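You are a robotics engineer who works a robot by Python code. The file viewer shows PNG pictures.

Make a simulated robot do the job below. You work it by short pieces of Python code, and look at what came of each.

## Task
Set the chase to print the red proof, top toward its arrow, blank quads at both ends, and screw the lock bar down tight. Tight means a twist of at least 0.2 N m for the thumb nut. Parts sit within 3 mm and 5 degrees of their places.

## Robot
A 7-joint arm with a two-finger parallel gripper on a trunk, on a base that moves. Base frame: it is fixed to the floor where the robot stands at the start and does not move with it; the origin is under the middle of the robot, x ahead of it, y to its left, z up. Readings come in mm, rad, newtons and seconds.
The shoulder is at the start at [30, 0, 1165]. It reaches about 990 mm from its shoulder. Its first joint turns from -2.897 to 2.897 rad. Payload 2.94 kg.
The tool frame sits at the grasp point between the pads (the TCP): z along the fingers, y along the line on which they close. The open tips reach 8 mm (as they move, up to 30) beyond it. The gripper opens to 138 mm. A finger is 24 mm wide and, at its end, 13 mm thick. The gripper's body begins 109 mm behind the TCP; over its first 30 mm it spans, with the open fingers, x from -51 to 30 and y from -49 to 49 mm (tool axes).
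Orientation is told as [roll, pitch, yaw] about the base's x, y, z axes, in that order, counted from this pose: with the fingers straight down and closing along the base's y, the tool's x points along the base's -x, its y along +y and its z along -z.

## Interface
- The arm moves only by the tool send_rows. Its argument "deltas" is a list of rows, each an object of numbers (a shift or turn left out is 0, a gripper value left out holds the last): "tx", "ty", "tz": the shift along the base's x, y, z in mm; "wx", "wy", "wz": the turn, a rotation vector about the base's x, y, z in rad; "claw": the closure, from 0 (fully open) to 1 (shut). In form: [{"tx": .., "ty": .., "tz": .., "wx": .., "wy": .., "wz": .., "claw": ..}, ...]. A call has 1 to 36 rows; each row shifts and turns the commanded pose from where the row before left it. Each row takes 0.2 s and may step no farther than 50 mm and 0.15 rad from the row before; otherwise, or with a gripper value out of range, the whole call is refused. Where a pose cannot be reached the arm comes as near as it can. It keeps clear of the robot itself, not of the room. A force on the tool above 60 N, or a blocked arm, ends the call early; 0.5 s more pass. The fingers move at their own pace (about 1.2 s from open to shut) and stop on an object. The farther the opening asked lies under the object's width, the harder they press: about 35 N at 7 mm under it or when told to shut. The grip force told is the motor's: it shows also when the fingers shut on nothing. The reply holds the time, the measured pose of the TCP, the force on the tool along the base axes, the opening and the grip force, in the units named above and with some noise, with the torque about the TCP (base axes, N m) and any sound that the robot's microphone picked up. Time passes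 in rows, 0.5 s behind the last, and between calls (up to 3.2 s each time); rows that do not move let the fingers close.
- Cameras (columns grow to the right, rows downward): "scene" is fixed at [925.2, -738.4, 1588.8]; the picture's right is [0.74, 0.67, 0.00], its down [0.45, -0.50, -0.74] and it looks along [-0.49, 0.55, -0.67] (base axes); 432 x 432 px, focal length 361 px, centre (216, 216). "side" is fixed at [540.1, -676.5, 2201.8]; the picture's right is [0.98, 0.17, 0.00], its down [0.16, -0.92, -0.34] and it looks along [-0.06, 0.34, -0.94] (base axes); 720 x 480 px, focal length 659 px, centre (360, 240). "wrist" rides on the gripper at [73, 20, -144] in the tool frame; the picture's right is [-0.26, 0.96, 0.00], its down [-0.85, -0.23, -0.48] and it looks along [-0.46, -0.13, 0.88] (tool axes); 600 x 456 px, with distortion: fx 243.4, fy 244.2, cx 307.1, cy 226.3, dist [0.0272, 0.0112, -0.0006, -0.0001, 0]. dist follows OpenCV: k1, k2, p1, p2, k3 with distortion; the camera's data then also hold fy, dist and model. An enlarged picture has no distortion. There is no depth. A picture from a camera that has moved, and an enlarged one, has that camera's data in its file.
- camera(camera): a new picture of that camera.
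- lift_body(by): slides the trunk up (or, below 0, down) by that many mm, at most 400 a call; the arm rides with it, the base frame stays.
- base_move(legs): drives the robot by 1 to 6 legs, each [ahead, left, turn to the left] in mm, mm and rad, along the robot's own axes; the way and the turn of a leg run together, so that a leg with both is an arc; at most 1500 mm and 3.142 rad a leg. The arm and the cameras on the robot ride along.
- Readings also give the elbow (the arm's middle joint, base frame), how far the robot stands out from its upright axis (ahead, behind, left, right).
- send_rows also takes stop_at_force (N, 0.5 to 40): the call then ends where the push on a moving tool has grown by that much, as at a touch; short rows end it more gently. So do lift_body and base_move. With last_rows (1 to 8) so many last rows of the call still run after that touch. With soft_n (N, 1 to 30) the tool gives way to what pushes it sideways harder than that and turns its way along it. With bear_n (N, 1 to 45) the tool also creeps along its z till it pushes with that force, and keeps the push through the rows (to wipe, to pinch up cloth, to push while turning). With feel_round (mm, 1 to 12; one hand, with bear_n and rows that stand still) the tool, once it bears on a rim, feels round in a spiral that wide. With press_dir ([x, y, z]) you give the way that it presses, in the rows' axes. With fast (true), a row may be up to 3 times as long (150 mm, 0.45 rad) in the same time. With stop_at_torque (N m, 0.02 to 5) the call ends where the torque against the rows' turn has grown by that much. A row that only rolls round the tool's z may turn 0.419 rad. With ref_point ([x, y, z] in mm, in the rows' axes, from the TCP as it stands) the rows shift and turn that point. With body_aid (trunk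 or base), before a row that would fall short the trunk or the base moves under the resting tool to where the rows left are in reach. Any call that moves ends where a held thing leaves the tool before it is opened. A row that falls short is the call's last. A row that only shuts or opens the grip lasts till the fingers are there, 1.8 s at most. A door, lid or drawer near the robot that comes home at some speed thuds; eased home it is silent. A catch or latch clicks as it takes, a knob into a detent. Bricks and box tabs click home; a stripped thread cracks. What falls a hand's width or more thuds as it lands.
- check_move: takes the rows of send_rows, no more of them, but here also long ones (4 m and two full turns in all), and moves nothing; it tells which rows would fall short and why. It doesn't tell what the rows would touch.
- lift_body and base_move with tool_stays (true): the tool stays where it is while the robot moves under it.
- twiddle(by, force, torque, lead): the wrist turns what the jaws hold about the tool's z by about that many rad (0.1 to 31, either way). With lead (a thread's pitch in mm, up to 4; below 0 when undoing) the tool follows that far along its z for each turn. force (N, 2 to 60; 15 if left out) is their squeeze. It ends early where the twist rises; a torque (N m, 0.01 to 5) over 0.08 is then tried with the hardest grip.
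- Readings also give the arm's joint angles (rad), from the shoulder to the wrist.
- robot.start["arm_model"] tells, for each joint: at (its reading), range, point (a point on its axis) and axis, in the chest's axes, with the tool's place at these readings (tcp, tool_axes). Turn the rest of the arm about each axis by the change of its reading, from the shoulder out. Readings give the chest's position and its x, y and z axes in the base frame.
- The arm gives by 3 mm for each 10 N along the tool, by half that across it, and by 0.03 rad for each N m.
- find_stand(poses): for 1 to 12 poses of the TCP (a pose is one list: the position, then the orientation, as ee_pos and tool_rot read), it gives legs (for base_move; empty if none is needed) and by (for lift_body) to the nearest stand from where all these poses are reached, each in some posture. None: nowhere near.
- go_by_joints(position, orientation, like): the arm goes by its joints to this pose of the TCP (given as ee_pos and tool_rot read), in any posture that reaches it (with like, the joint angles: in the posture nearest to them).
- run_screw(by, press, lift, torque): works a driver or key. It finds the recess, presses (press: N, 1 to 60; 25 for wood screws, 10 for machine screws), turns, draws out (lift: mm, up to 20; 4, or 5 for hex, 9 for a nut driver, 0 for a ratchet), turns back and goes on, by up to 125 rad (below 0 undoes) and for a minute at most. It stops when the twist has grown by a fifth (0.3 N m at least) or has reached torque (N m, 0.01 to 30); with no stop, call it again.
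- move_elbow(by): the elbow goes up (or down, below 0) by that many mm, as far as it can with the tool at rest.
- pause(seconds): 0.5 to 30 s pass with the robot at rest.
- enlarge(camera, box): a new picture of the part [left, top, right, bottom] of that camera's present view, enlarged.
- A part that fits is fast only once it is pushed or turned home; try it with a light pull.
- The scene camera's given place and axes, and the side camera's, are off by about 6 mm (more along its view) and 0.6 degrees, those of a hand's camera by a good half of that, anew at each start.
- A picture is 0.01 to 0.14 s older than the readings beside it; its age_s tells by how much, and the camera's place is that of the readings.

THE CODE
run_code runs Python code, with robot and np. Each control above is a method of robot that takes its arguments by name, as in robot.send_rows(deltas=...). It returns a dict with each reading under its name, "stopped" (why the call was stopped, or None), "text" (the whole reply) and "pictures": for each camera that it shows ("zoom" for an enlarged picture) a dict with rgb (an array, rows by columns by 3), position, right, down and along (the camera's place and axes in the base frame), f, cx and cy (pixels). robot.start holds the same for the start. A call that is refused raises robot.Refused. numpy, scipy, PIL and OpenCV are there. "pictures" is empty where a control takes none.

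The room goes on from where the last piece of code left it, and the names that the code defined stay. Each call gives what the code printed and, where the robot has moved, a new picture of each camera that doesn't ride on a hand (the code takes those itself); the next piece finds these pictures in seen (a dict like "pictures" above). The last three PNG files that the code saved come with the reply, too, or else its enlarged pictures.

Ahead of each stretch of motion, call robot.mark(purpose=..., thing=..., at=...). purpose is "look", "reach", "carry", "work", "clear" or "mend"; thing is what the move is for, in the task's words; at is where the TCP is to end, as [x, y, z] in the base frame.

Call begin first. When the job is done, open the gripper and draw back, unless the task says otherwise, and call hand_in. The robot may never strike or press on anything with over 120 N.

Request:
begin()

```text
The code runs in /workdir/runs/start0.
time: 0.0
ee_pos: [171.2, -292.5, 1148.0]
tool_rot: [0.0, 0.001, 0.0]
wrist_force: [-1.0, 0.6, -0.5]
moment: [0.0, -0.02, 0.0]
width: 138.0
gripper_force: 0.0
joint angles: [0.063, -0.229, -0.923, 2.1, -0.195, 1.189, -0.899]
elbow: [-33.4, -21.7, 1520.8]
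trunk travel left (down, up): [-385.0, 69.0]
robot x, y, heading: [-0.9, 0.7, 0.003]
stands out: [283.0, 283.0, 283.0, 385.0]
chest position: [0.4, -1.0, 1164.1]
chest axes: [[1.0, 0.0, 0.0], [0.0, 1.0, 0.0], [0.0, 0.0, 1.0]]
at 0 s; pictures: scene, side
```

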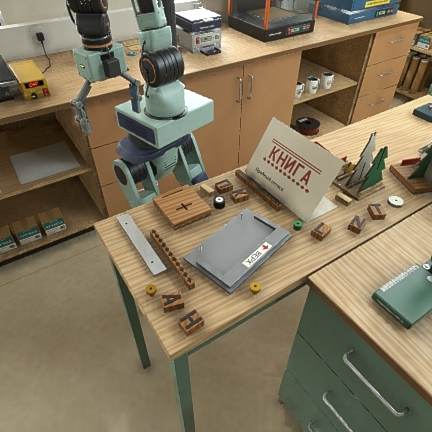

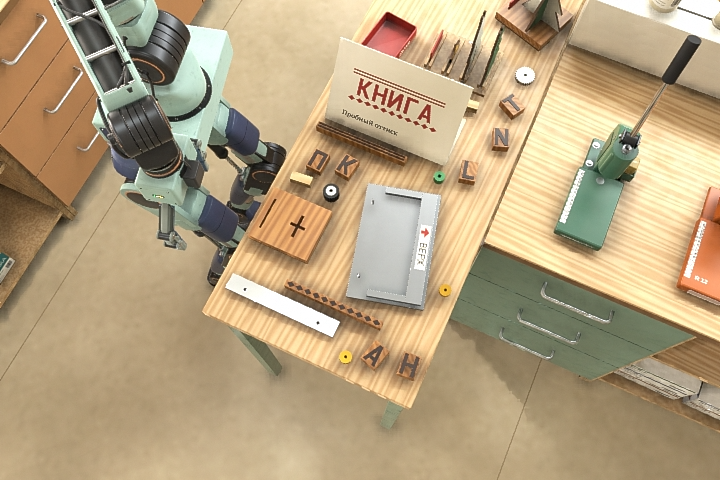

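```python
from PIL import Image
import cv2
print(robot.start.keys())
print(robot.start['arm_model'])
def sv(p,name):
    Image.fromarray(p['rgb']).save(name)
def zoom(cam,box,name):
    r=robot.enlarge(camera=cam,box=box)
    p=r['pictures']['zoom']
    sv(p,name)
    return p
z1=zoom('side',[280,20,560,220],'z1.png')
z2=zoom('side',[200,170,480,400],'z2.png')
z3=zoom('scene',[100,100,432,350],'z3.png')
print({k:v for k,v in z1.items() if k!='rgb'}, z1['rgb'].shape)
```

```text
dict_keys(['stopped', 'text', 'time', 'ee_pos', 'tool_rot', 'wrist_force', 'moment', 'width', 'gripper_force', 'joint angles', 'elbow', 'trunk travel left (down, up)', 'robot x, y, heading', 'stands out', 'chest position', 'chest axes', 'pictures', 'arm_model'])
{'at': [0.06248, -0.22811, -0.92398, 2.09928, -0.196, 1.18787, -0.89954], 'range': [[-2.86234, 2.86234], [-1.46608, 2.05949], [-2.56563, 2.56563], [0.03491, 2.56563], [-2.86234, 2.86234], [-2.00713, 2.00713], [-3.00197, 3.00197]], 'point': [[30.0, 0.0, -140.0], [30.0, 0.0, 0.0], [5.6, 1.5, 105.2], [-32.9, -23.4, 355.3], [34.3, -118.7, 344.6], [171.5, -291.7, 255.7], [171.5, -291.7, 185.7]], 'axis': [[0.0, 0.0, -1.0], [0.0625, 0.998, 0.0], [-0.2257, 0.0141, 0.9741], [0.8135, 0.5529, 0.1805], [0.5767, -0.7266, -0.3736], [0.7832, 0.6217, -0.0002], [-0.0001, -0.0002, -1.0]], 'slides': [False, False, False, False, False, False, False], 'tcp': [171.5, -291.7, -16.3], 'tool_axes': [[-1.0, 0.0004, 0.0001], [0.0004, 1.0, -0.0002], [-0.0001, -0.0002, -1.0]]}
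{'position': array([ 540.1, -676.5, 2201.8]), 'right': array([0.985 , 0.1725, 0.    ]), 'down': array([ 0.162 , -0.9249, -0.3441]), 'along': array([-0.0594,  0.3389, -0.9389]), 'f': 1582.5, 'cx': 216.0, 'cy': 528.0, 'age_s': 0.126} (480, 720, 3)
at 0 s; pictures: z1.png, z2.png, z3.png
```

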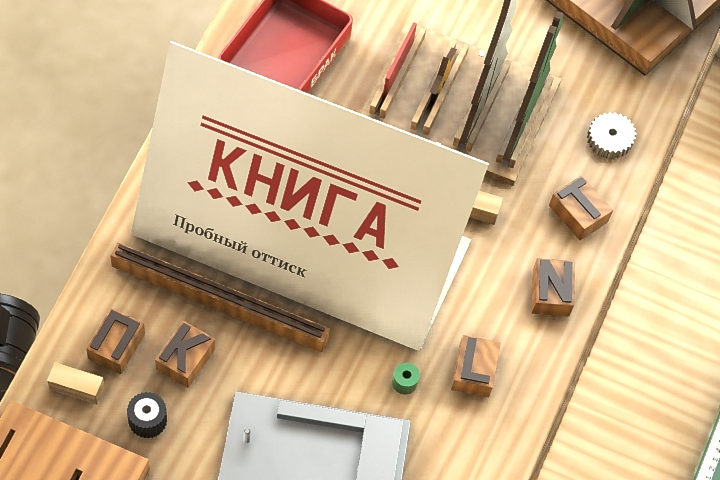

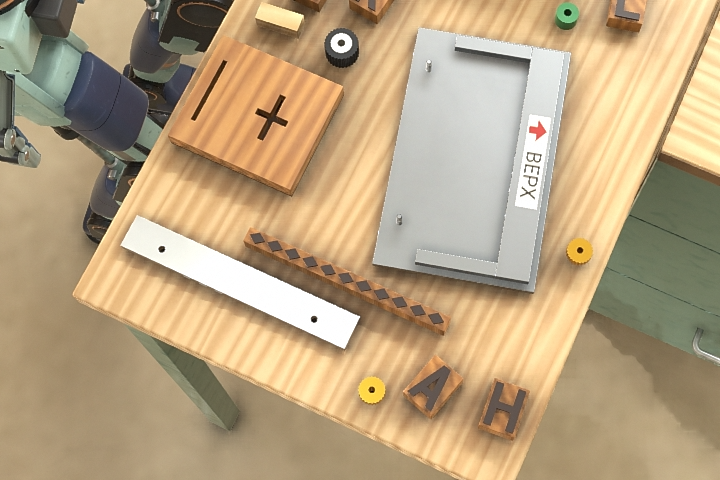

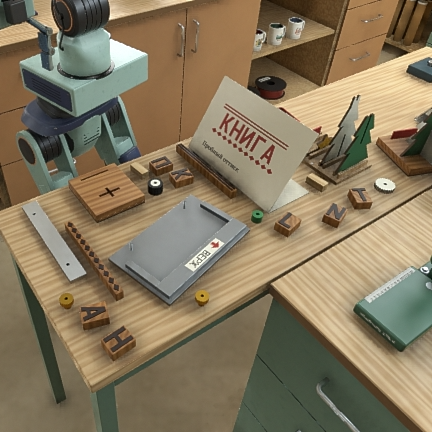

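```python
z1=zoom('side',[330,175,480,325],'z1.png')
z2=zoom('side',[440,80,560,200],'z2.png')
z3=zoom('side',[280,110,420,210],'z3.png')
```

```text
at 0 s; pictures: z1.png, z2.png, z3.png
```

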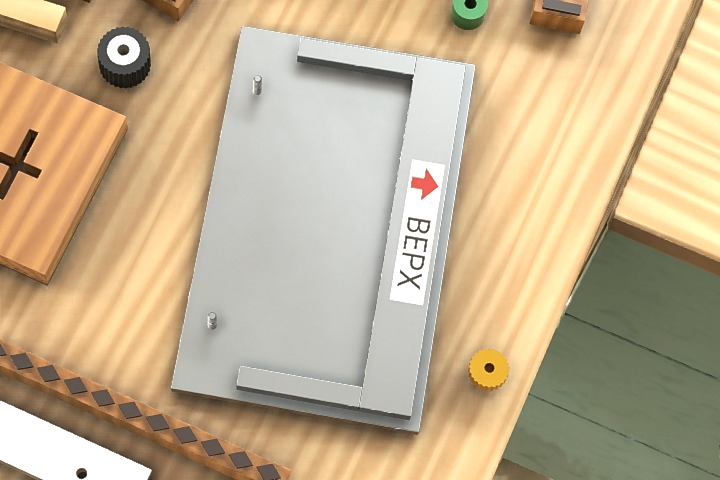

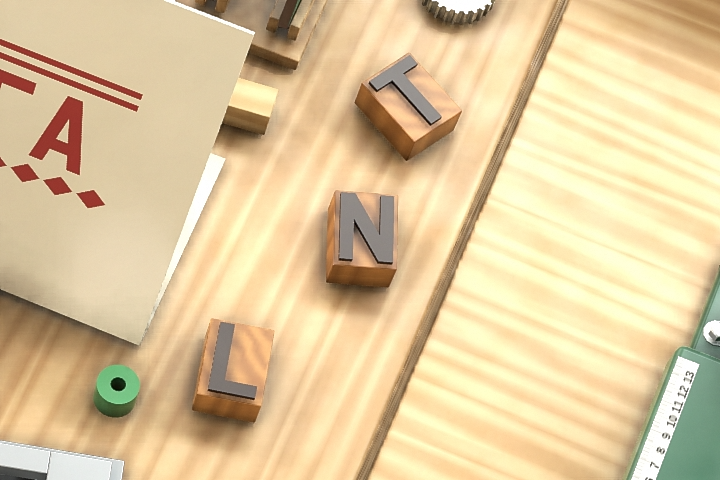

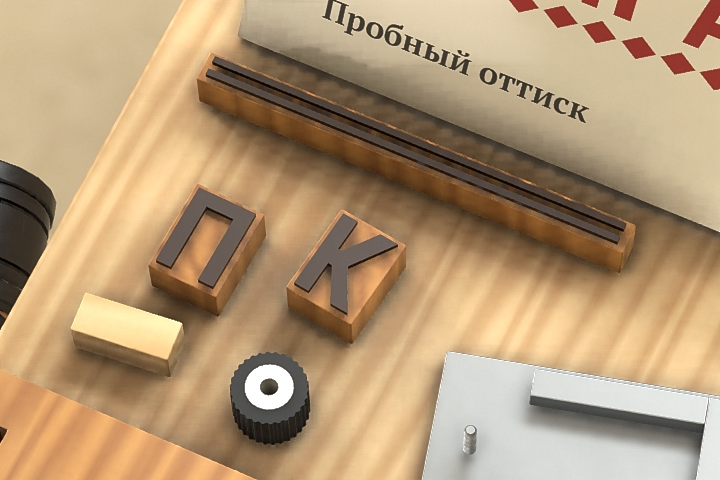

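```python
z1=zoom('scene',[180,195,300,305],'z1.png')
z2=zoom('side',[310,300,440,390],'z2.png')
w=robot.camera(camera='wrist')['pictures']['wrist']; sv(w,'z3.png')
print({k:v for k,v in w.items() if k!='rgb'})
```

```text
{'position': array([ 100. , -272.8, 1292.4]), 'right': array([ 2.609e-01,  9.654e-01, -7.000e-04]), 'down': array([ 0.8489, -0.2291,  0.4763]), 'along': array([ 0.4597, -0.1248, -0.8793]), 'f': 243.4, 'cx': 307.1, 'cy': 226.3, 'fy': 244.2, 'dist': array([ 0.0272,  0.0112, -0.0006, -0.0001,  0.    ]), 'model': 'radial', 'age_s': 0.127}
at 0 s; pictures: z1.png, z2.png, z3.png
```

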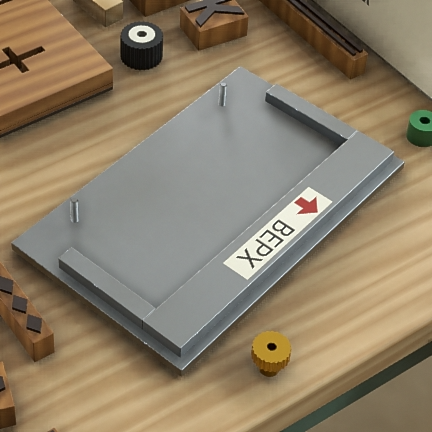

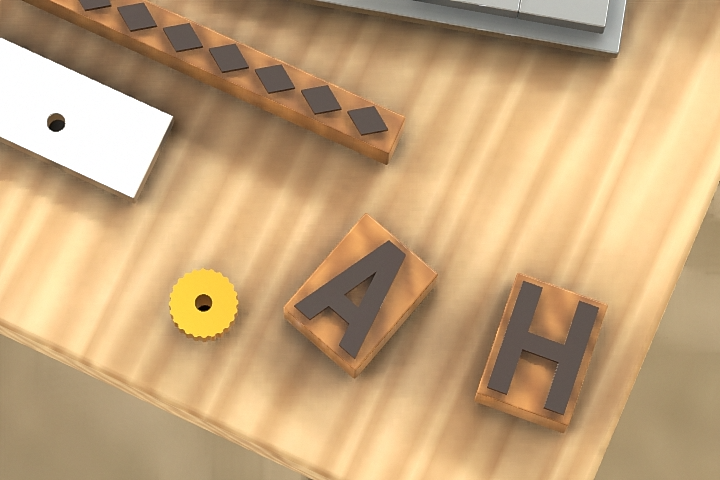

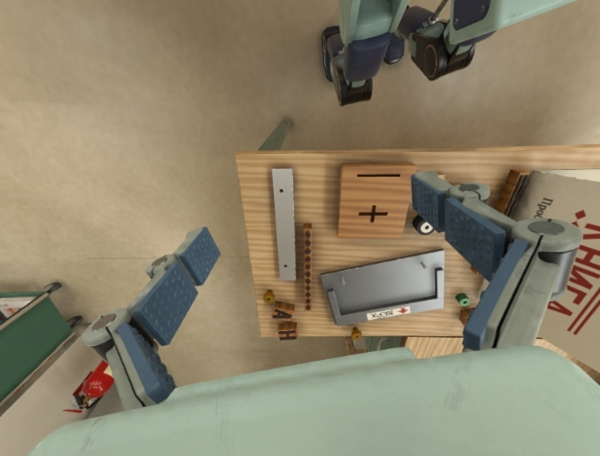

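```python
import time
t=time.time()
for cam,box in [('side',[330,175,450,255]),('scene',[180,195,252,267]),('wrist',[300,240,400,316]),('wrist',[100,100,200,176])]:
    p=robot.enlarge(camera=cam,box=box)['pictures']['zoom']
    print(cam,box,{k:v for k,v in p.items() if k!='rgb'},p['rgb'].shape,time.time()-t)
for c in ['side','scene']:
    print({k:v for k,v in robot.start['pictures'][c].items() if k!='rgb'})
```

```text
side [330, 175, 450, 255] {'position': array([ 540.1, -676.5, 2201.8]), 'right': array([0.985 , 0.1725, 0.    ]), 'down': array([ 0.162 , -0.9249, -0.3441]), 'along': array([-0.0594,  0.3389, -0.9389]), 'f': 3956.4, 'cx': 180.0, 'cy': 390.0, 'age_s': 0.126} (480, 720, 3) 0.9983007907867432
scene [180, 195, 252, 267] {'position': array([ 925.2, -738.4, 1588.8]), 'right': array([0.744 , 0.6682, 0.    ]), 'down': array([ 0.4507, -0.5018, -0.7383]), 'along': array([-0.4934,  0.5493, -0.6745]), 'f': 2167.9, 'cx': 216.0, 'cy': 126.0, 'age_s': 0.125} (432, 432, 3) 1.6210005283355713
wrist [300, 240, 400, 316] {'position': array([ 100. , -272.8, 1292.4]), 'right': array([ 2.609e-01,  9.654e-01, -7.000e-04]), 'down': array([ 0.8489, -0.2291,  0.4763]), 'along': array([ 0.4597, -0.1248, -0.8793]), 'f': 1460.1, 'cx': 43.6, 'cy': -81.7, 'age_s': 0.127} (453, 600, 3) 2.3974361419677734
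wrist [100, 100, 200, 176] {'position': array([ 100. , -272.8, 1292.4]), 'right': array([ 2.609e-01,  9.654e-01, -7.000e-04]), 'down': array([ 0.8489, -0.2291,  0.4763]), 'along': array([ 0.4597, -0.1248, -0.8793]), 'f': 1466.2, 'cx': 1225.6, 'cy': 746.6, 'age_s': 0.127} (453, 600, 3) 2.932218551635742
{'position': array([ 540.1, -676.5, 2201.8]), 'right': array([0.985 , 0.1725, 0.    ]), 'down': array([ 0.162 , -0.9249, -0.3441]), 'along': array([-0.0594,  0.3389, -0.9389]), 'f': 659.4, 'cx': 360.0, 'cy': 240.0, 'age_s': 0.126}
{'position': array([ 925.2, -738.4, 1588.8]), 'right': array([0.744 , 0.6682, 0.    ]), 'down': array([ 0.4507, -0.5018, -0.7383]), 'along': array([-0.4934,  0.5493, -0.6745]), 'f': 361.3, 'cx': 216.0, 'cy': 216.0, 'age_s': 0.125}
at 0 s; pictures: 012_zoom.png, 013_zoom.png, 014_zoom.png
```

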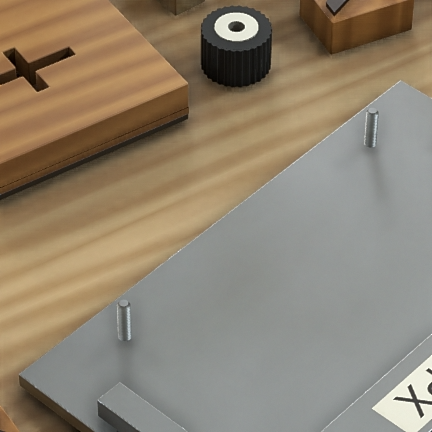

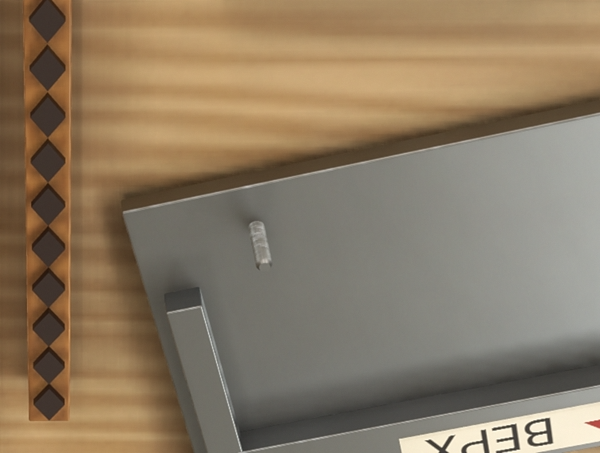

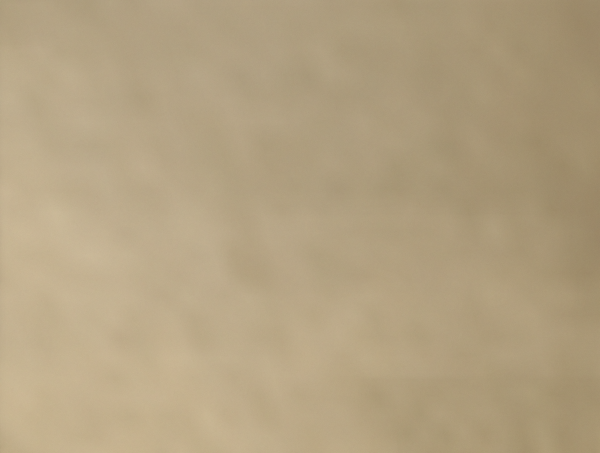

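```python
from scipy.spatial.transform import Rotation as Rot
from scipy.optimize import least_squares
import pickle, os
def camR(p):
    R=np.array([p['right'],p['down'],p['along']],float).T
    u,s,vt=np.linalg.svd(R); return u@vt
def proj(p,X):
    X=np.asarray(X,float); c=(X-p['position'])@camR(p)
    return np.stack([p['cx']+p['f']*c[...,0]/c[...,2],p['cy']+p['f']*c[...,1]/c[...,2]],-1)
def ray(p,uv):
    uv=np.asarray(uv,float)
    d=np.stack([(uv[...,0]-p['cx'])/p['f'],(uv[...,1]-p['cy'])/p['f'],np.ones(uv.shape[:-1])],-1)@camR(p).T
    return d/np.linalg.norm(d,axis=-1,keepdims=True)
def onz(p,uv,z):
    d=ray(p,uv); t=(z-p['position'][2])/d[...,2]
    return p['position']+d*t[...,None]
def tri(obs):
    A=np.zeros((3,3));b=np.zeros(3)
    for p,uv in obs:
        d=ray(p,uv);M=np.eye(3)-np.outer(d,d);A+=M;b+=M@p['position']
    X=np.linalg.solve(A,b)
    return X,[float(np.linalg.norm(np.cross(ray(p,uv),X-p['position']))) for p,uv in obs]
TILE={'side':(120,80),'scene':(72,72),'wrist':(100,76)}
SIZE={'side':(720,480),'scene':(432,432),'wrist':(600,456)}
def mosaic(cam,box,k=6):
    tw,th=SIZE[cam][0]//k,SIZE[cam][1]//k
    l,t,r,b=box
    nx=max(1,int(np.ceil((r-l-tw)/(tw-4)))+1); ny=max(1,int(np.ceil((b-t-th)/(th-4)))+1)
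    tiles=[]
    for y in np.linspace(t,max(t,b-th),ny):
        for x in np.linspace(l,max(l,r-tw),nx):
            x=int(min(max(x,0),SIZE[cam][0]-tw));y=int(min(max(y,0),SIZE[cam][1]-th))
            tiles.append(robot.enlarge(camera=cam,box=[x,y,x+tw,y+th])['pictures']['zoom'])
    f=float(np.mean([q['f'] for q in tiles]))
    x0=min(-q['cx']/q['f'] for q in tiles);y0=min(-q['cy']/q['f'] for q in tiles)
    x1=max((q['rgb'].shape[1]-q['cx'])/q['f'] for q in tiles);y1=max((q['rgb'].shape[0]-q['cy'])/q['f'] for q in tiles)
    W=int(round((x1-x0)*f));H=int(round((y1-y0)*f));cx=-x0*f;cy=-y0*f
    acc=np.zeros((H,W,3),np.float32);ws=np.zeros((H,W),np.float32)
    for q in tiles:
        s=f/q['f'];h,w=q['rgb'].shape[:2]
        M=np.array([[s,0,cx-s*q['cx']],[0,s,cy-s*q['cy']]])
        wt=np.minimum(np.minimum(np.arange(w)+1,w-np.arange(w))[None,:],np.minimum(np.arange(h)+1,h-np.arange(h))[:,None]).astype(np.float32).clip(0,20)**2
        wi=cv2.warpAffine(wt,M,(W,H))
        acc+=cv2.warpAffine(q['rgb'].astype(np.float32),M,(W,H),flags=cv2.INTER_CUBIC,borderMode=cv2.BORDER_REPLICATE)*wi[...,None];ws+=wi
    rgb=(acc/np.maximum(ws,1e-6)[...,None]).clip(0,255).astype(np.uint8)
    m=dict(rgb=rgb,f=f,cx=cx,cy=cy,cam=cam)
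    for key in ['position','right','down','along']: m[key]=np.mean([q[key] for q in tiles],0)
    return m
t=time.time()
MS=mosaic('side',[196,40,560,420])
MC=mosaic('scene',[90,120,420,365])
MW0=mosaic('wrist',[230,135,600,350])
print(time.time()-t,MS['rgb'].shape,MC['rgb'].shape,MW0['rgb'].shape)
S0=robot.start['pictures']['side'];C0=robot.start['pictures']['scene']
print(tri([(S0,(203,312)),(C0,(94,223))]))
print(tri([(S0,(410,406)),(C0,(172,358))]))
sv(MS,'z1.png');sv(MC,'z2.png');sv(MW0,'z3.png')
```

```text
37.63193130493164 (2280, 2184, 3) (1470, 1980, 3) (1285, 2168, 3)
(array([ 164.57380755, -411.48264062,  876.40938048]), [2.247871176324335, 2.2478711763244235])
(array([ 612.53522315, -523.9790059 ,  843.86782122]), [5.539073860046083, 5.539073860046158])
at 0 s; pictures: z2.png
```

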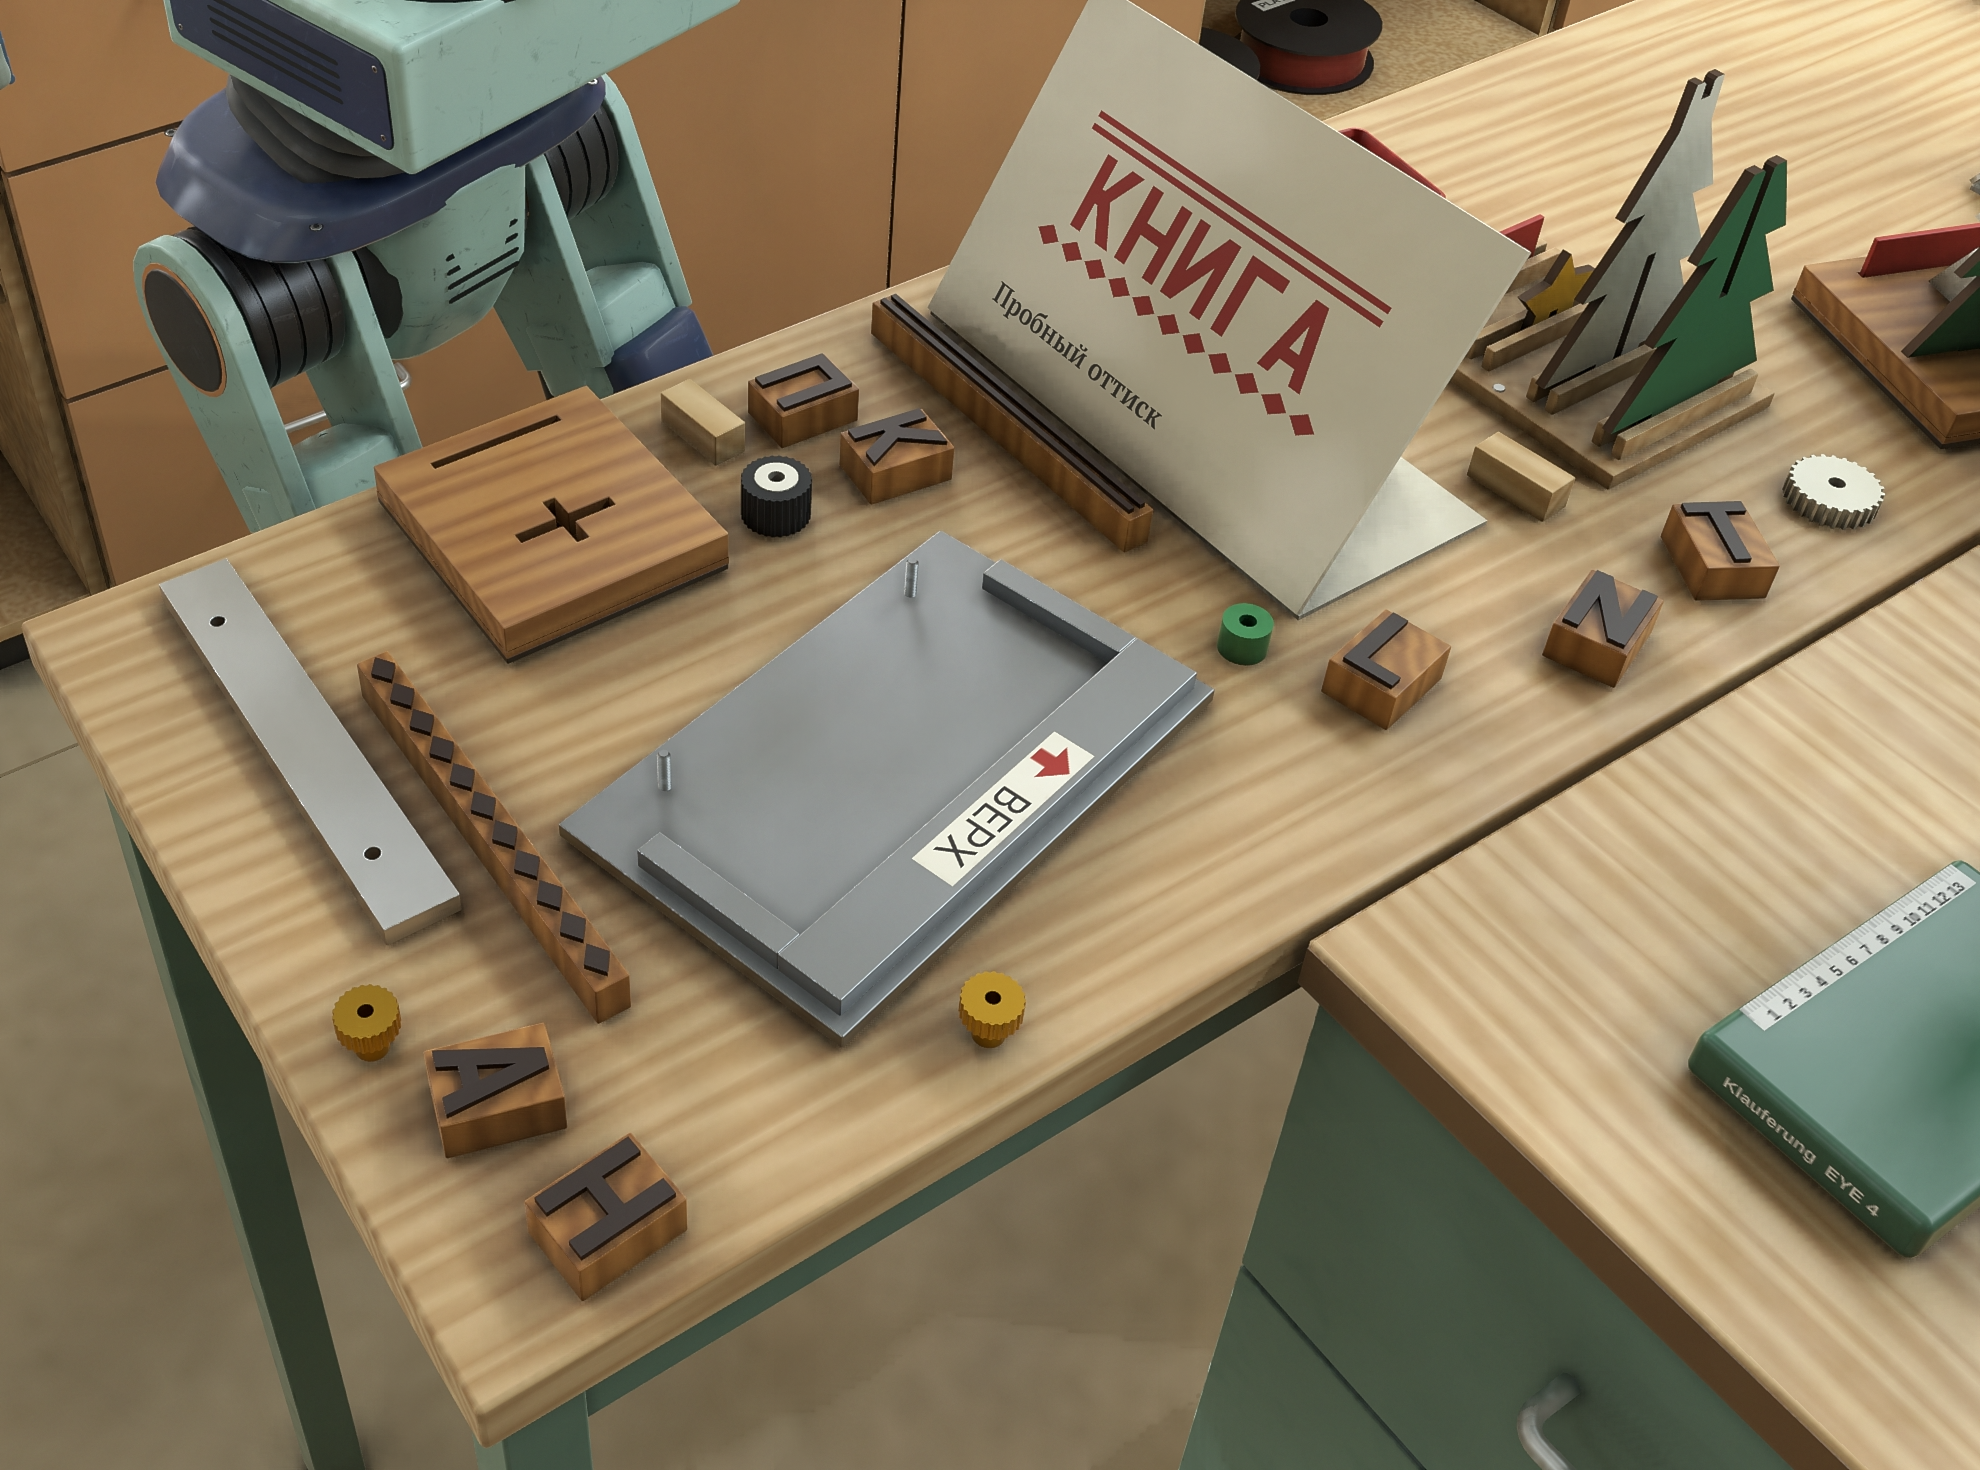

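```python
def crop(p,l,t,r,b,s=1):
    q=dict(p);img=p['rgb'][t:b,l:r]
    q['cx']=p['cx']-l;q['cy']=p['cy']-t
    if s!=1:
        img=cv2.resize(img,None,fx=s,fy=s,interpolation=cv2.INTER_CUBIC if s>1 else cv2.INTER_AREA)
        q['f']=p['f']*s;q['cx']=(q['cx']+.5)*s-.5;q['cy']=(q['cy']+.5)*s-.5
    q['rgb']=np.ascontiguousarray(img);return q
SA=crop(MS,0,780,1700,2280);SB=crop(MS,500,100,2184,1100);WA=crop(MW0,0,0,1700,1285)
sv(SA,'z1.png');sv(SB,'z2.png');sv(WA,'z3.png')
```

```text
at 0 s; pictures: z1.png, z2.png, z3.png
```

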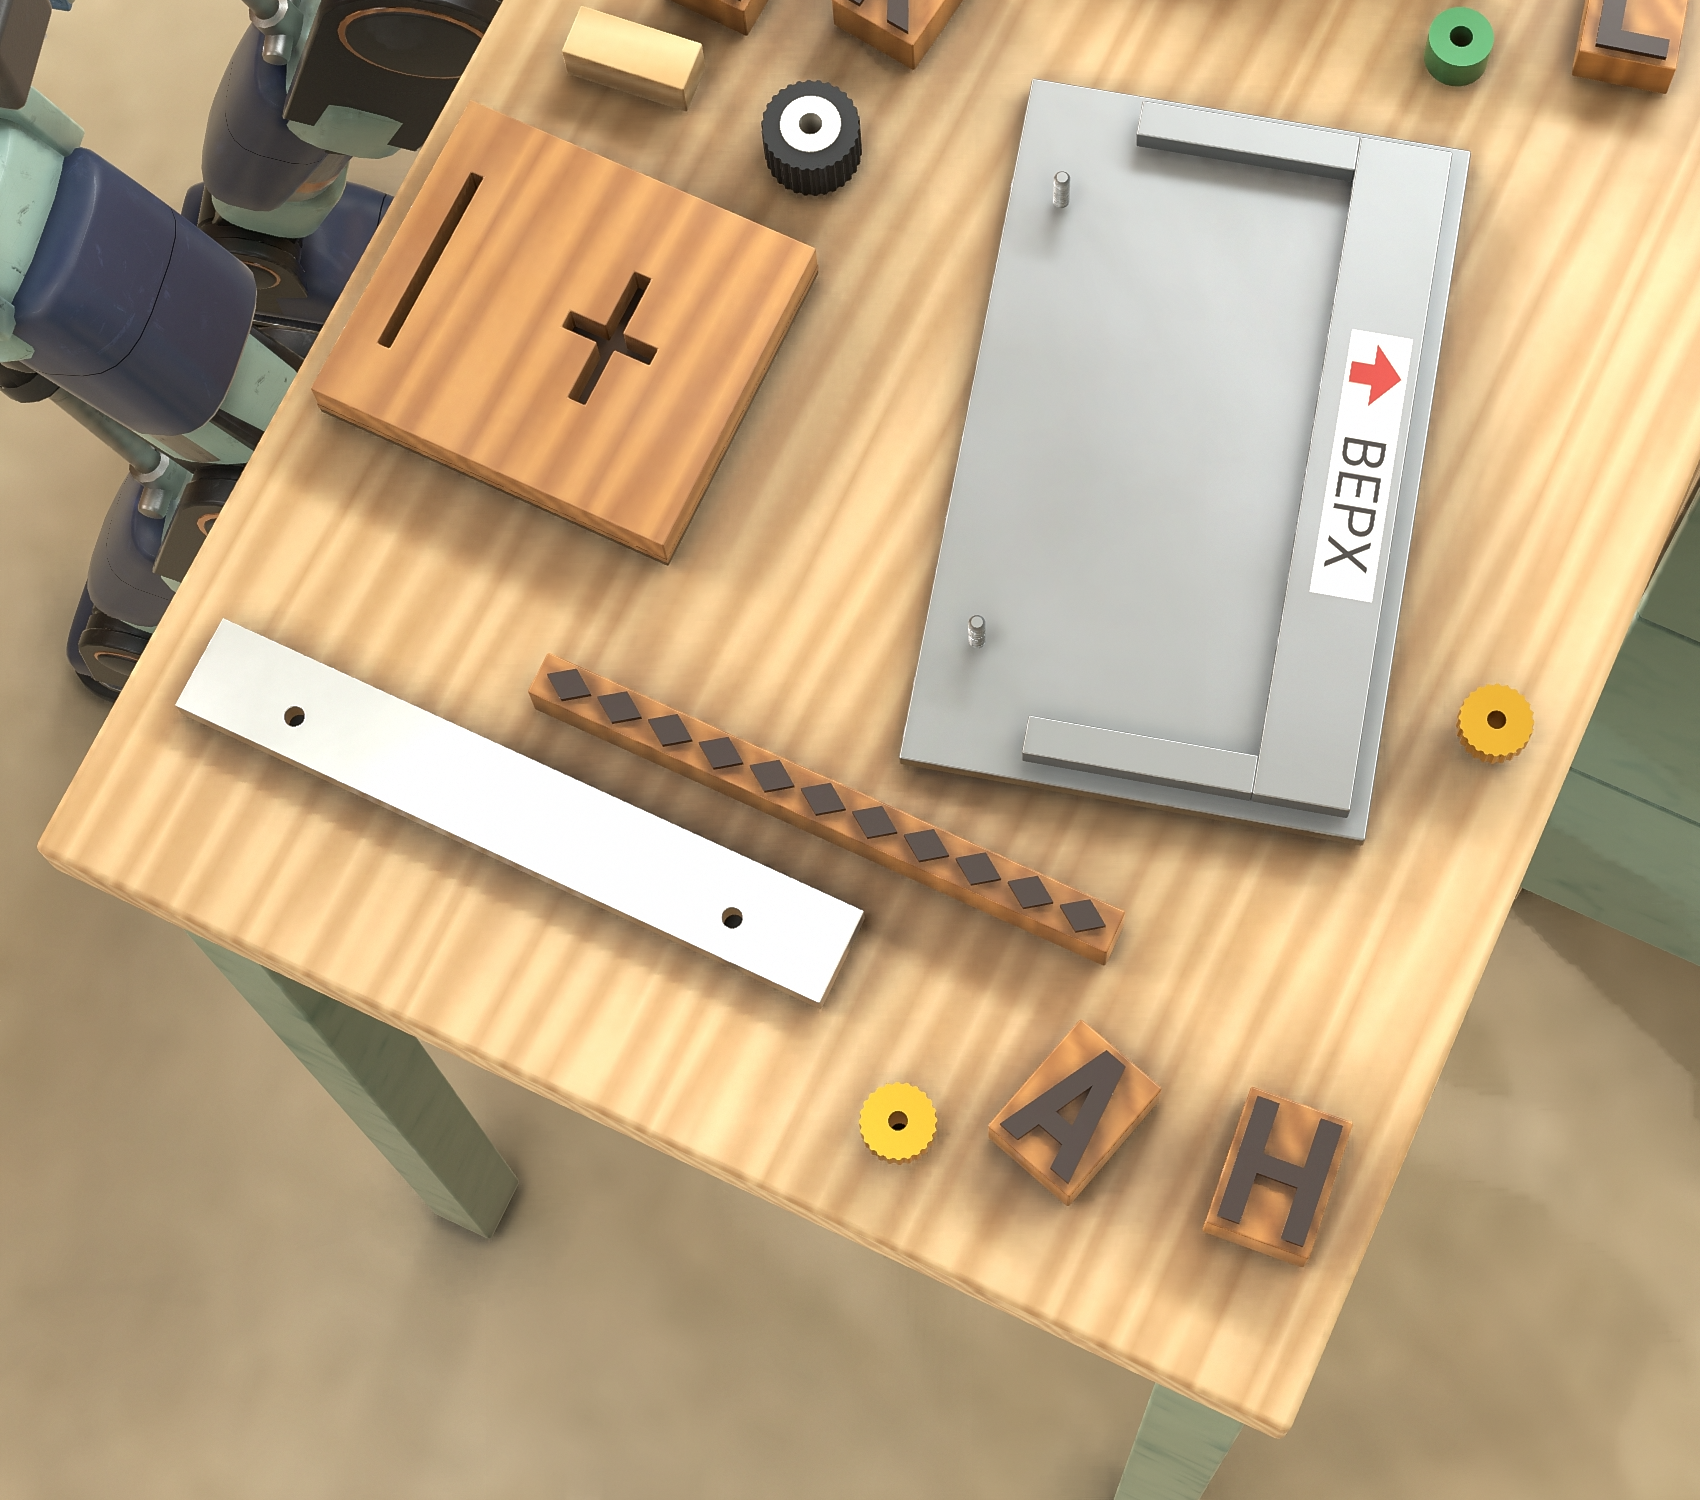

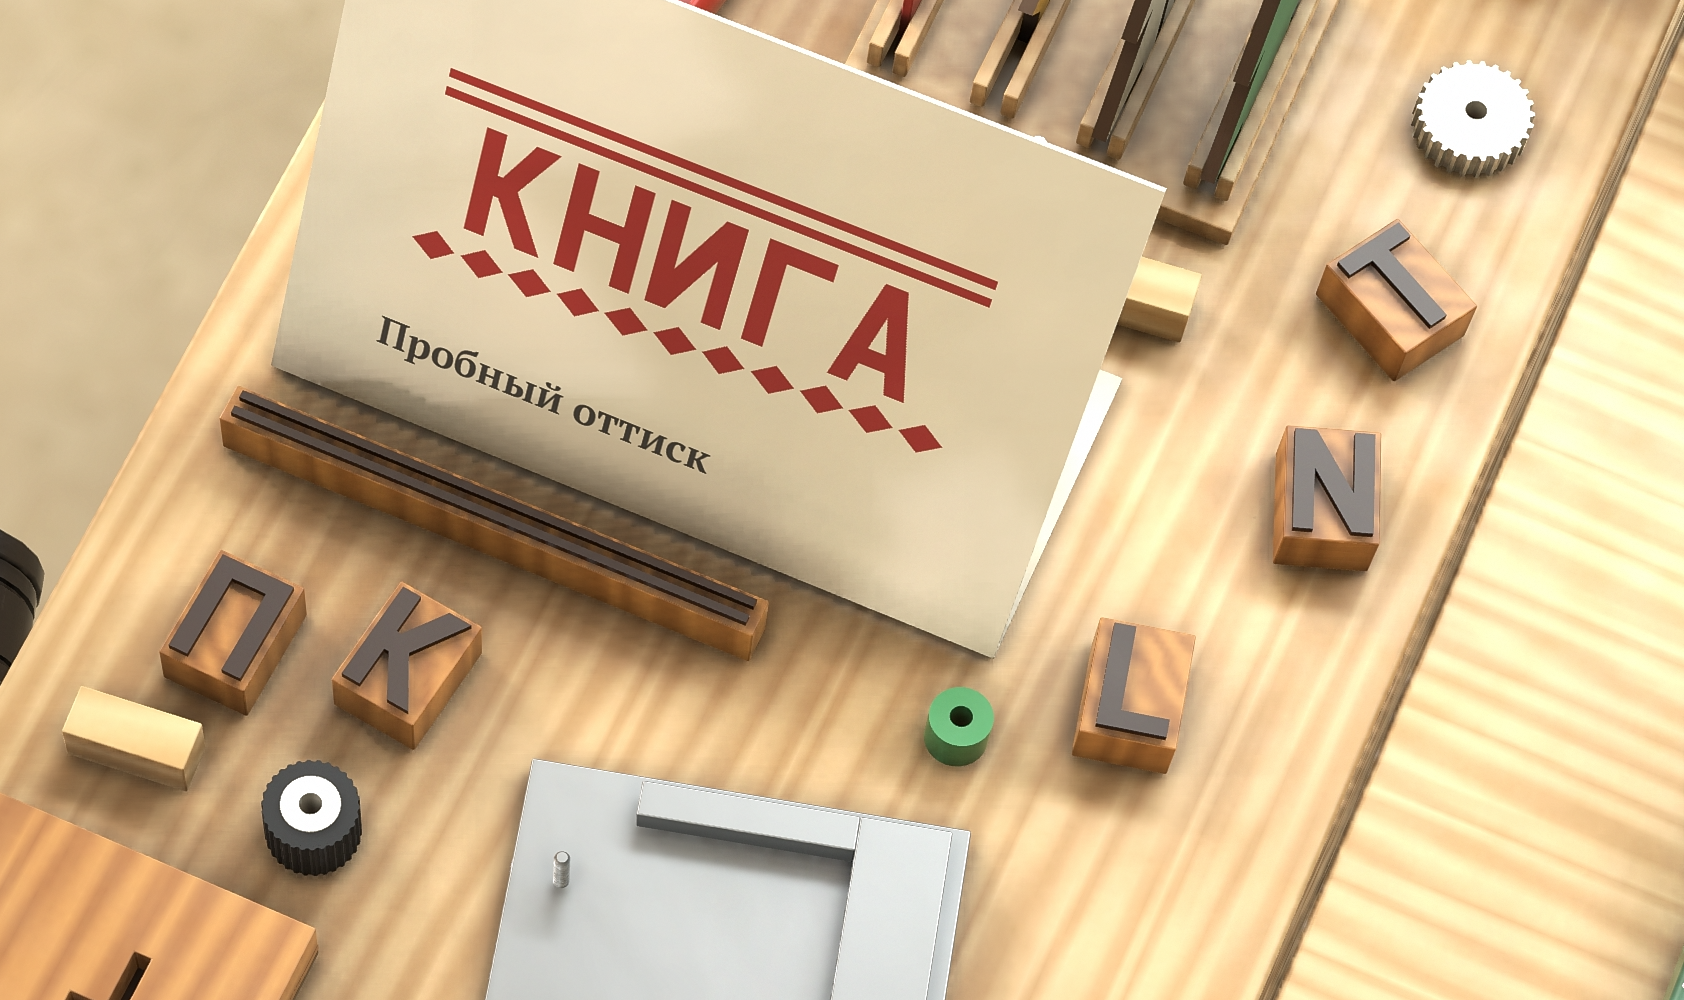

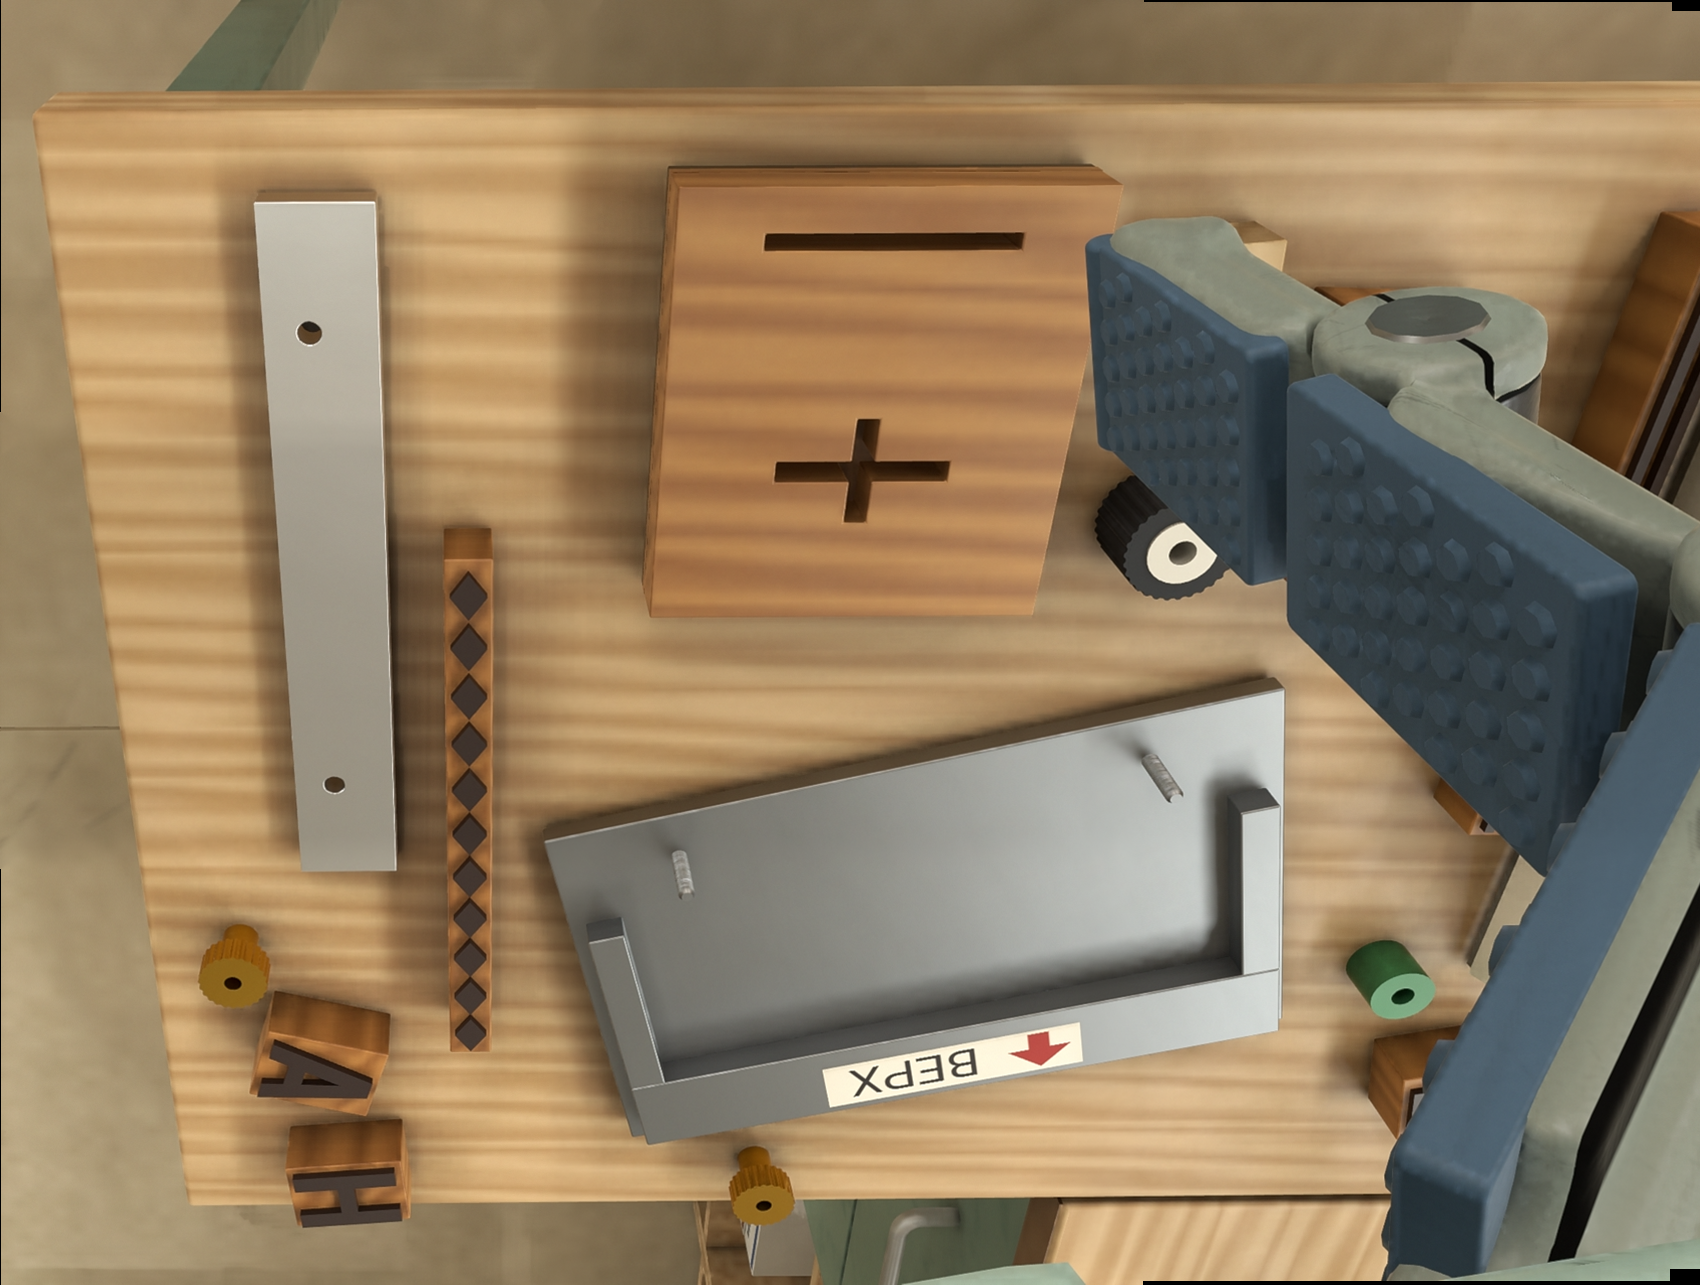

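```python
np.set_printoptions(precision=2,suppress=True,linewidth=160)
OBS={
'c_nr':dict(SA=(901,758),MC=(559,827),WA=(545,842)),
'c_nl':dict(SA=(1033,80),MC=(940,531),WA=(1284,688)),
'c_fl':dict(SA=(1470,151),MC=(1214,690)),
'c_fr':dict(SA=(1365,839),MC=(842,1036)),
'w_fr':dict(SA=(1349,809),MC=(841,1001),WA=(647,1144)),
'w_fl':dict(SA=(1452,153),MC=(1196,674),WA=(1278,1030)),
'w_nr':dict(SA=(1252,793),MC=(778,955),WA=(633,1089)),
'w_nl':dict(SA=(1360,138),MC=(1136,639),WA=(1279,969)),
'w_ir':dict(SA=(1258,756),MC=(799,937),WA=(665,1082)),
'w_il':dict(SA=(1355,170),MC=(1120,653),WA=(1243,974)),
'w_rin':dict(SA=(1029,716),MC=(660,832),WA=(624,936)),
'w_rout':dict(SA=(1022,752),MC=(638,849),WA=(589,942)),
'w_lin':dict(SA=(1137,133),MC=(983,573),WA=(1242,812)),
'w_lout':dict(SA=(1143,102),MC=(1000,560),WA=(1280,805)),
's_r':dict(SA=(977,623),MC=(664,754),WA=(686,893)),
's_l':dict(SA=(1062,177),MC=(911,564),WA=(1176,796)),
'b_1':dict(SA=(176,705),MC=(160,585),WA=(255,203)),
'b_2':dict(SA=(223,619),MC=(229,560),WA=(375,202)),
'b_3':dict(SA=(863,912),MC=(459,894),WA=(396,870)),
'b_4':dict(SA=(820,1002),MC=(385,930),WA=(302,870)),
'b_h1':dict(SA=(294,716),MC=(217.5,621.5),WA=(309,333)),
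'b_h2':dict(SA=(732,917.5),MC=(372.5,853.5),WA=(334,785)),
'n_1':dict(SA=(898,1120),MC=(365,1011),WA=(233,983)),
'n_2':dict(SA=(1496,719.5),MC=(992.5,997.5),WA=(763.5,1205.5)),
'green':dict(SA=(1461,36),MC=(1248,621),WA=(1402,996)),
'black':dict(SA=(810,123),MC=(776.5,476.5),WA=(1182,552)),
'p_1':dict(SA=(313,392),MC=(374,466),WA=(680,186)),
'p_2':dict(SA=(667,546),MC=(505,630),WA=(651,616)),
'p_3':dict(SA=(816,248),MC=(727,535),WA=(1032,614)),
'p_4':dict(SA=(474,100),MC=(587,386),WA=(1123,185)),
'w_arrow':dict(SA=(1401,380),MC=(1069,774),WA=(1041,1066)),
'w_l1':dict(SA=(1352,329),MC=(1055,732),WA=(1080,1023)),
'w_l2':dict(SA=(1413,339),MC=(1093,757),WA=(1083,1061)),
'w_l3':dict(SA=(1372,602),MC=(952,885),WA=(829,1107)),
'w_l4':dict(SA=(1310,591),MC=(912,858),WA=(822,1070)),
'gear':dict(SB=(1476,110),MC=(1837,482.5)),
'proofTR':dict(SB=(1166,189),MC=(1529,253)),
'f_BR':dict(SB=(993,657),MC=(1299,613)),
'f_BL':dict(SB=(272,365),MC=(930,308)),
'proofFoot':dict(SB=(1122,378),MC=(1487,522)),
't_N1':dict(SB=(1287,426),MC=(1597,570)),
't_N2':dict(SB=(1378,542),MC=(1615,655)),
't_L1':dict(SB=(1195,636),MC=(1451,648)),
't_L2':dict(SB=(1101,618),MC=(1389,610)),
't_A1':dict(SA=(1081,1021),MC=(424,1049)),
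}
del OBS['t_A1'],OBS['t_N1'],OBS['t_N2']
VIEWS=dict(SA=SA,SB=SB,MC=MC,WA=WA)
def corr(p,d):
    q=dict(p);R=camR(p)
    R2=R@Rot.from_rotvec(d[3:6]).as_matrix()
    q['position']=p['position']+R@d[:3];q['right'],q['down'],q['along']=R2.T
    return q
names=list(OBS)
X0=np.array([tri([(VIEWS[v],uv) for v,uv in OBS[n].items()])[0] for n in names])
cams=['side','scene','wrist']
sig={'side':[4,4,8,.007,.007,.007],'scene':[4,4,8,.007,.007,.007],'wrist':[2.2,2.2,4,.004,.004,.004]}
def res(x):
    D={c:x[6*i:6*i+6] for i,c in enumerate(cams)};X=x[18:].reshape(-1,3)
    V={k:corr(v,D[v['cam']]) for k,v in VIEWS.items()}
    r=[]
    for v in V:
        idx=[i for i,n in enumerate(names) if v in OBS[n]]
        r.append((proj(V[v],X[idx])-np.array([OBS[names[i]][v] for i in idx])).ravel())
    for c in cams:r.append(D[c]/sig[c])
    for g in ['c_','w_','s_','b_','n_','p_','f_']:
        z=X[[i for i,n in enumerate(names) if n.startswith(g)],2];r.append((z-z.mean())/.2)
    return np.concatenate(r)
s=least_squares(res,np.r_[np.zeros(18),X0.ravel()],x_scale='jac')
print(np.sqrt(np.mean(s.fun**2)),np.abs(s.fun).max())
for i,c in enumerate(cams):print(c,s.x[6*i:6*i+3],np.degrees(s.x[6*i+3:6*i+6]))
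D={c:s.x[6*i:6*i+6] for i,c in enumerate(cams)}
P=dict(zip(names,s.x[18:].reshape(-1,3)))
for n in names:print(n,P[n])
```

```text
0.6280052545442129 2.526956476045939
side [-0.24  2.44 -1.73] [-0.26 -0.09  0.13]
scene [-0.12 -1.6   0.5 ] [-0.32  0.03 -0.28]
wrist [ 0.54 -0.03  0.69] [0.07 0.35 0.17]
c_nr [ 447.96 -333.37  869.59]
c_nl [449.84 -70.4  869.65]
c_fl [612.83 -71.57 869.62]
c_fr [ 610.42 -334.39  869.68]
w_fr [ 603.32 -328.04  880.84]
w_fl [605.7  -78.56 880.82]
w_nr [ 569.85 -327.68  880.86]
w_nl [572.09 -78.21 880.9 ]
w_ir [ 569.87 -314.6   880.78]
w_il [571.85 -91.15 880.81]
w_rin [ 489.69 -313.7   880.96]
w_rout [ 489.34 -326.82  880.94]
w_lin [491.42 -90.27 880.87]
w_lout [491.7  -77.39 880.87]
s_r [ 466.5  -286.86  891.07]
s_l [ 468.1  -116.74  891.05]
b_1 [ 195.5  -358.11  871.45]
b_2 [ 204.45 -324.58  871.36]
b_3 [ 444.84 -389.24  871.4 ]
b_4 [ 436.   -422.53  871.34]
b_h1 [ 237.07 -355.19  871.52]
b_h2 [ 401.11 -399.15  871.48]
n_1 [ 470.04 -459.74  884.5 ]
n_2 [ 648.56 -288.62  884.39]
green [603.1  -30.23 877.8 ]
black [ 374.09 -109.17  886.56]
p_1 [ 218.87 -240.18  885.56]
p_2 [ 354.02 -275.96  885.45]
p_3 [ 385.15 -156.77  885.56]
p_4 [ 251.01 -120.55  885.56]
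w_arrow [ 599.61 -169.15  881.05]
w_l1 [ 579.85 -152.77  881.04]
w_l2 [ 601.52 -153.08  881.  ]
w_l3 [ 600.56 -252.99  881.08]
w_l4 [ 578.82 -252.69  881.07]
gear [768.34 267.6  871.92]
proofTR [ 638.41  100.32 1037.38]
f_BR [612.54   2.72 865.56]
f_BL [322.91  79.14 865.53]
proofFoot [646.17 131.24 861.2 ]
t_L1 [684.19  16.12 880.16]
t_L2 [649.36  17.77 880.74]
at 0 s; pictures: none, as the robot has not moved
```

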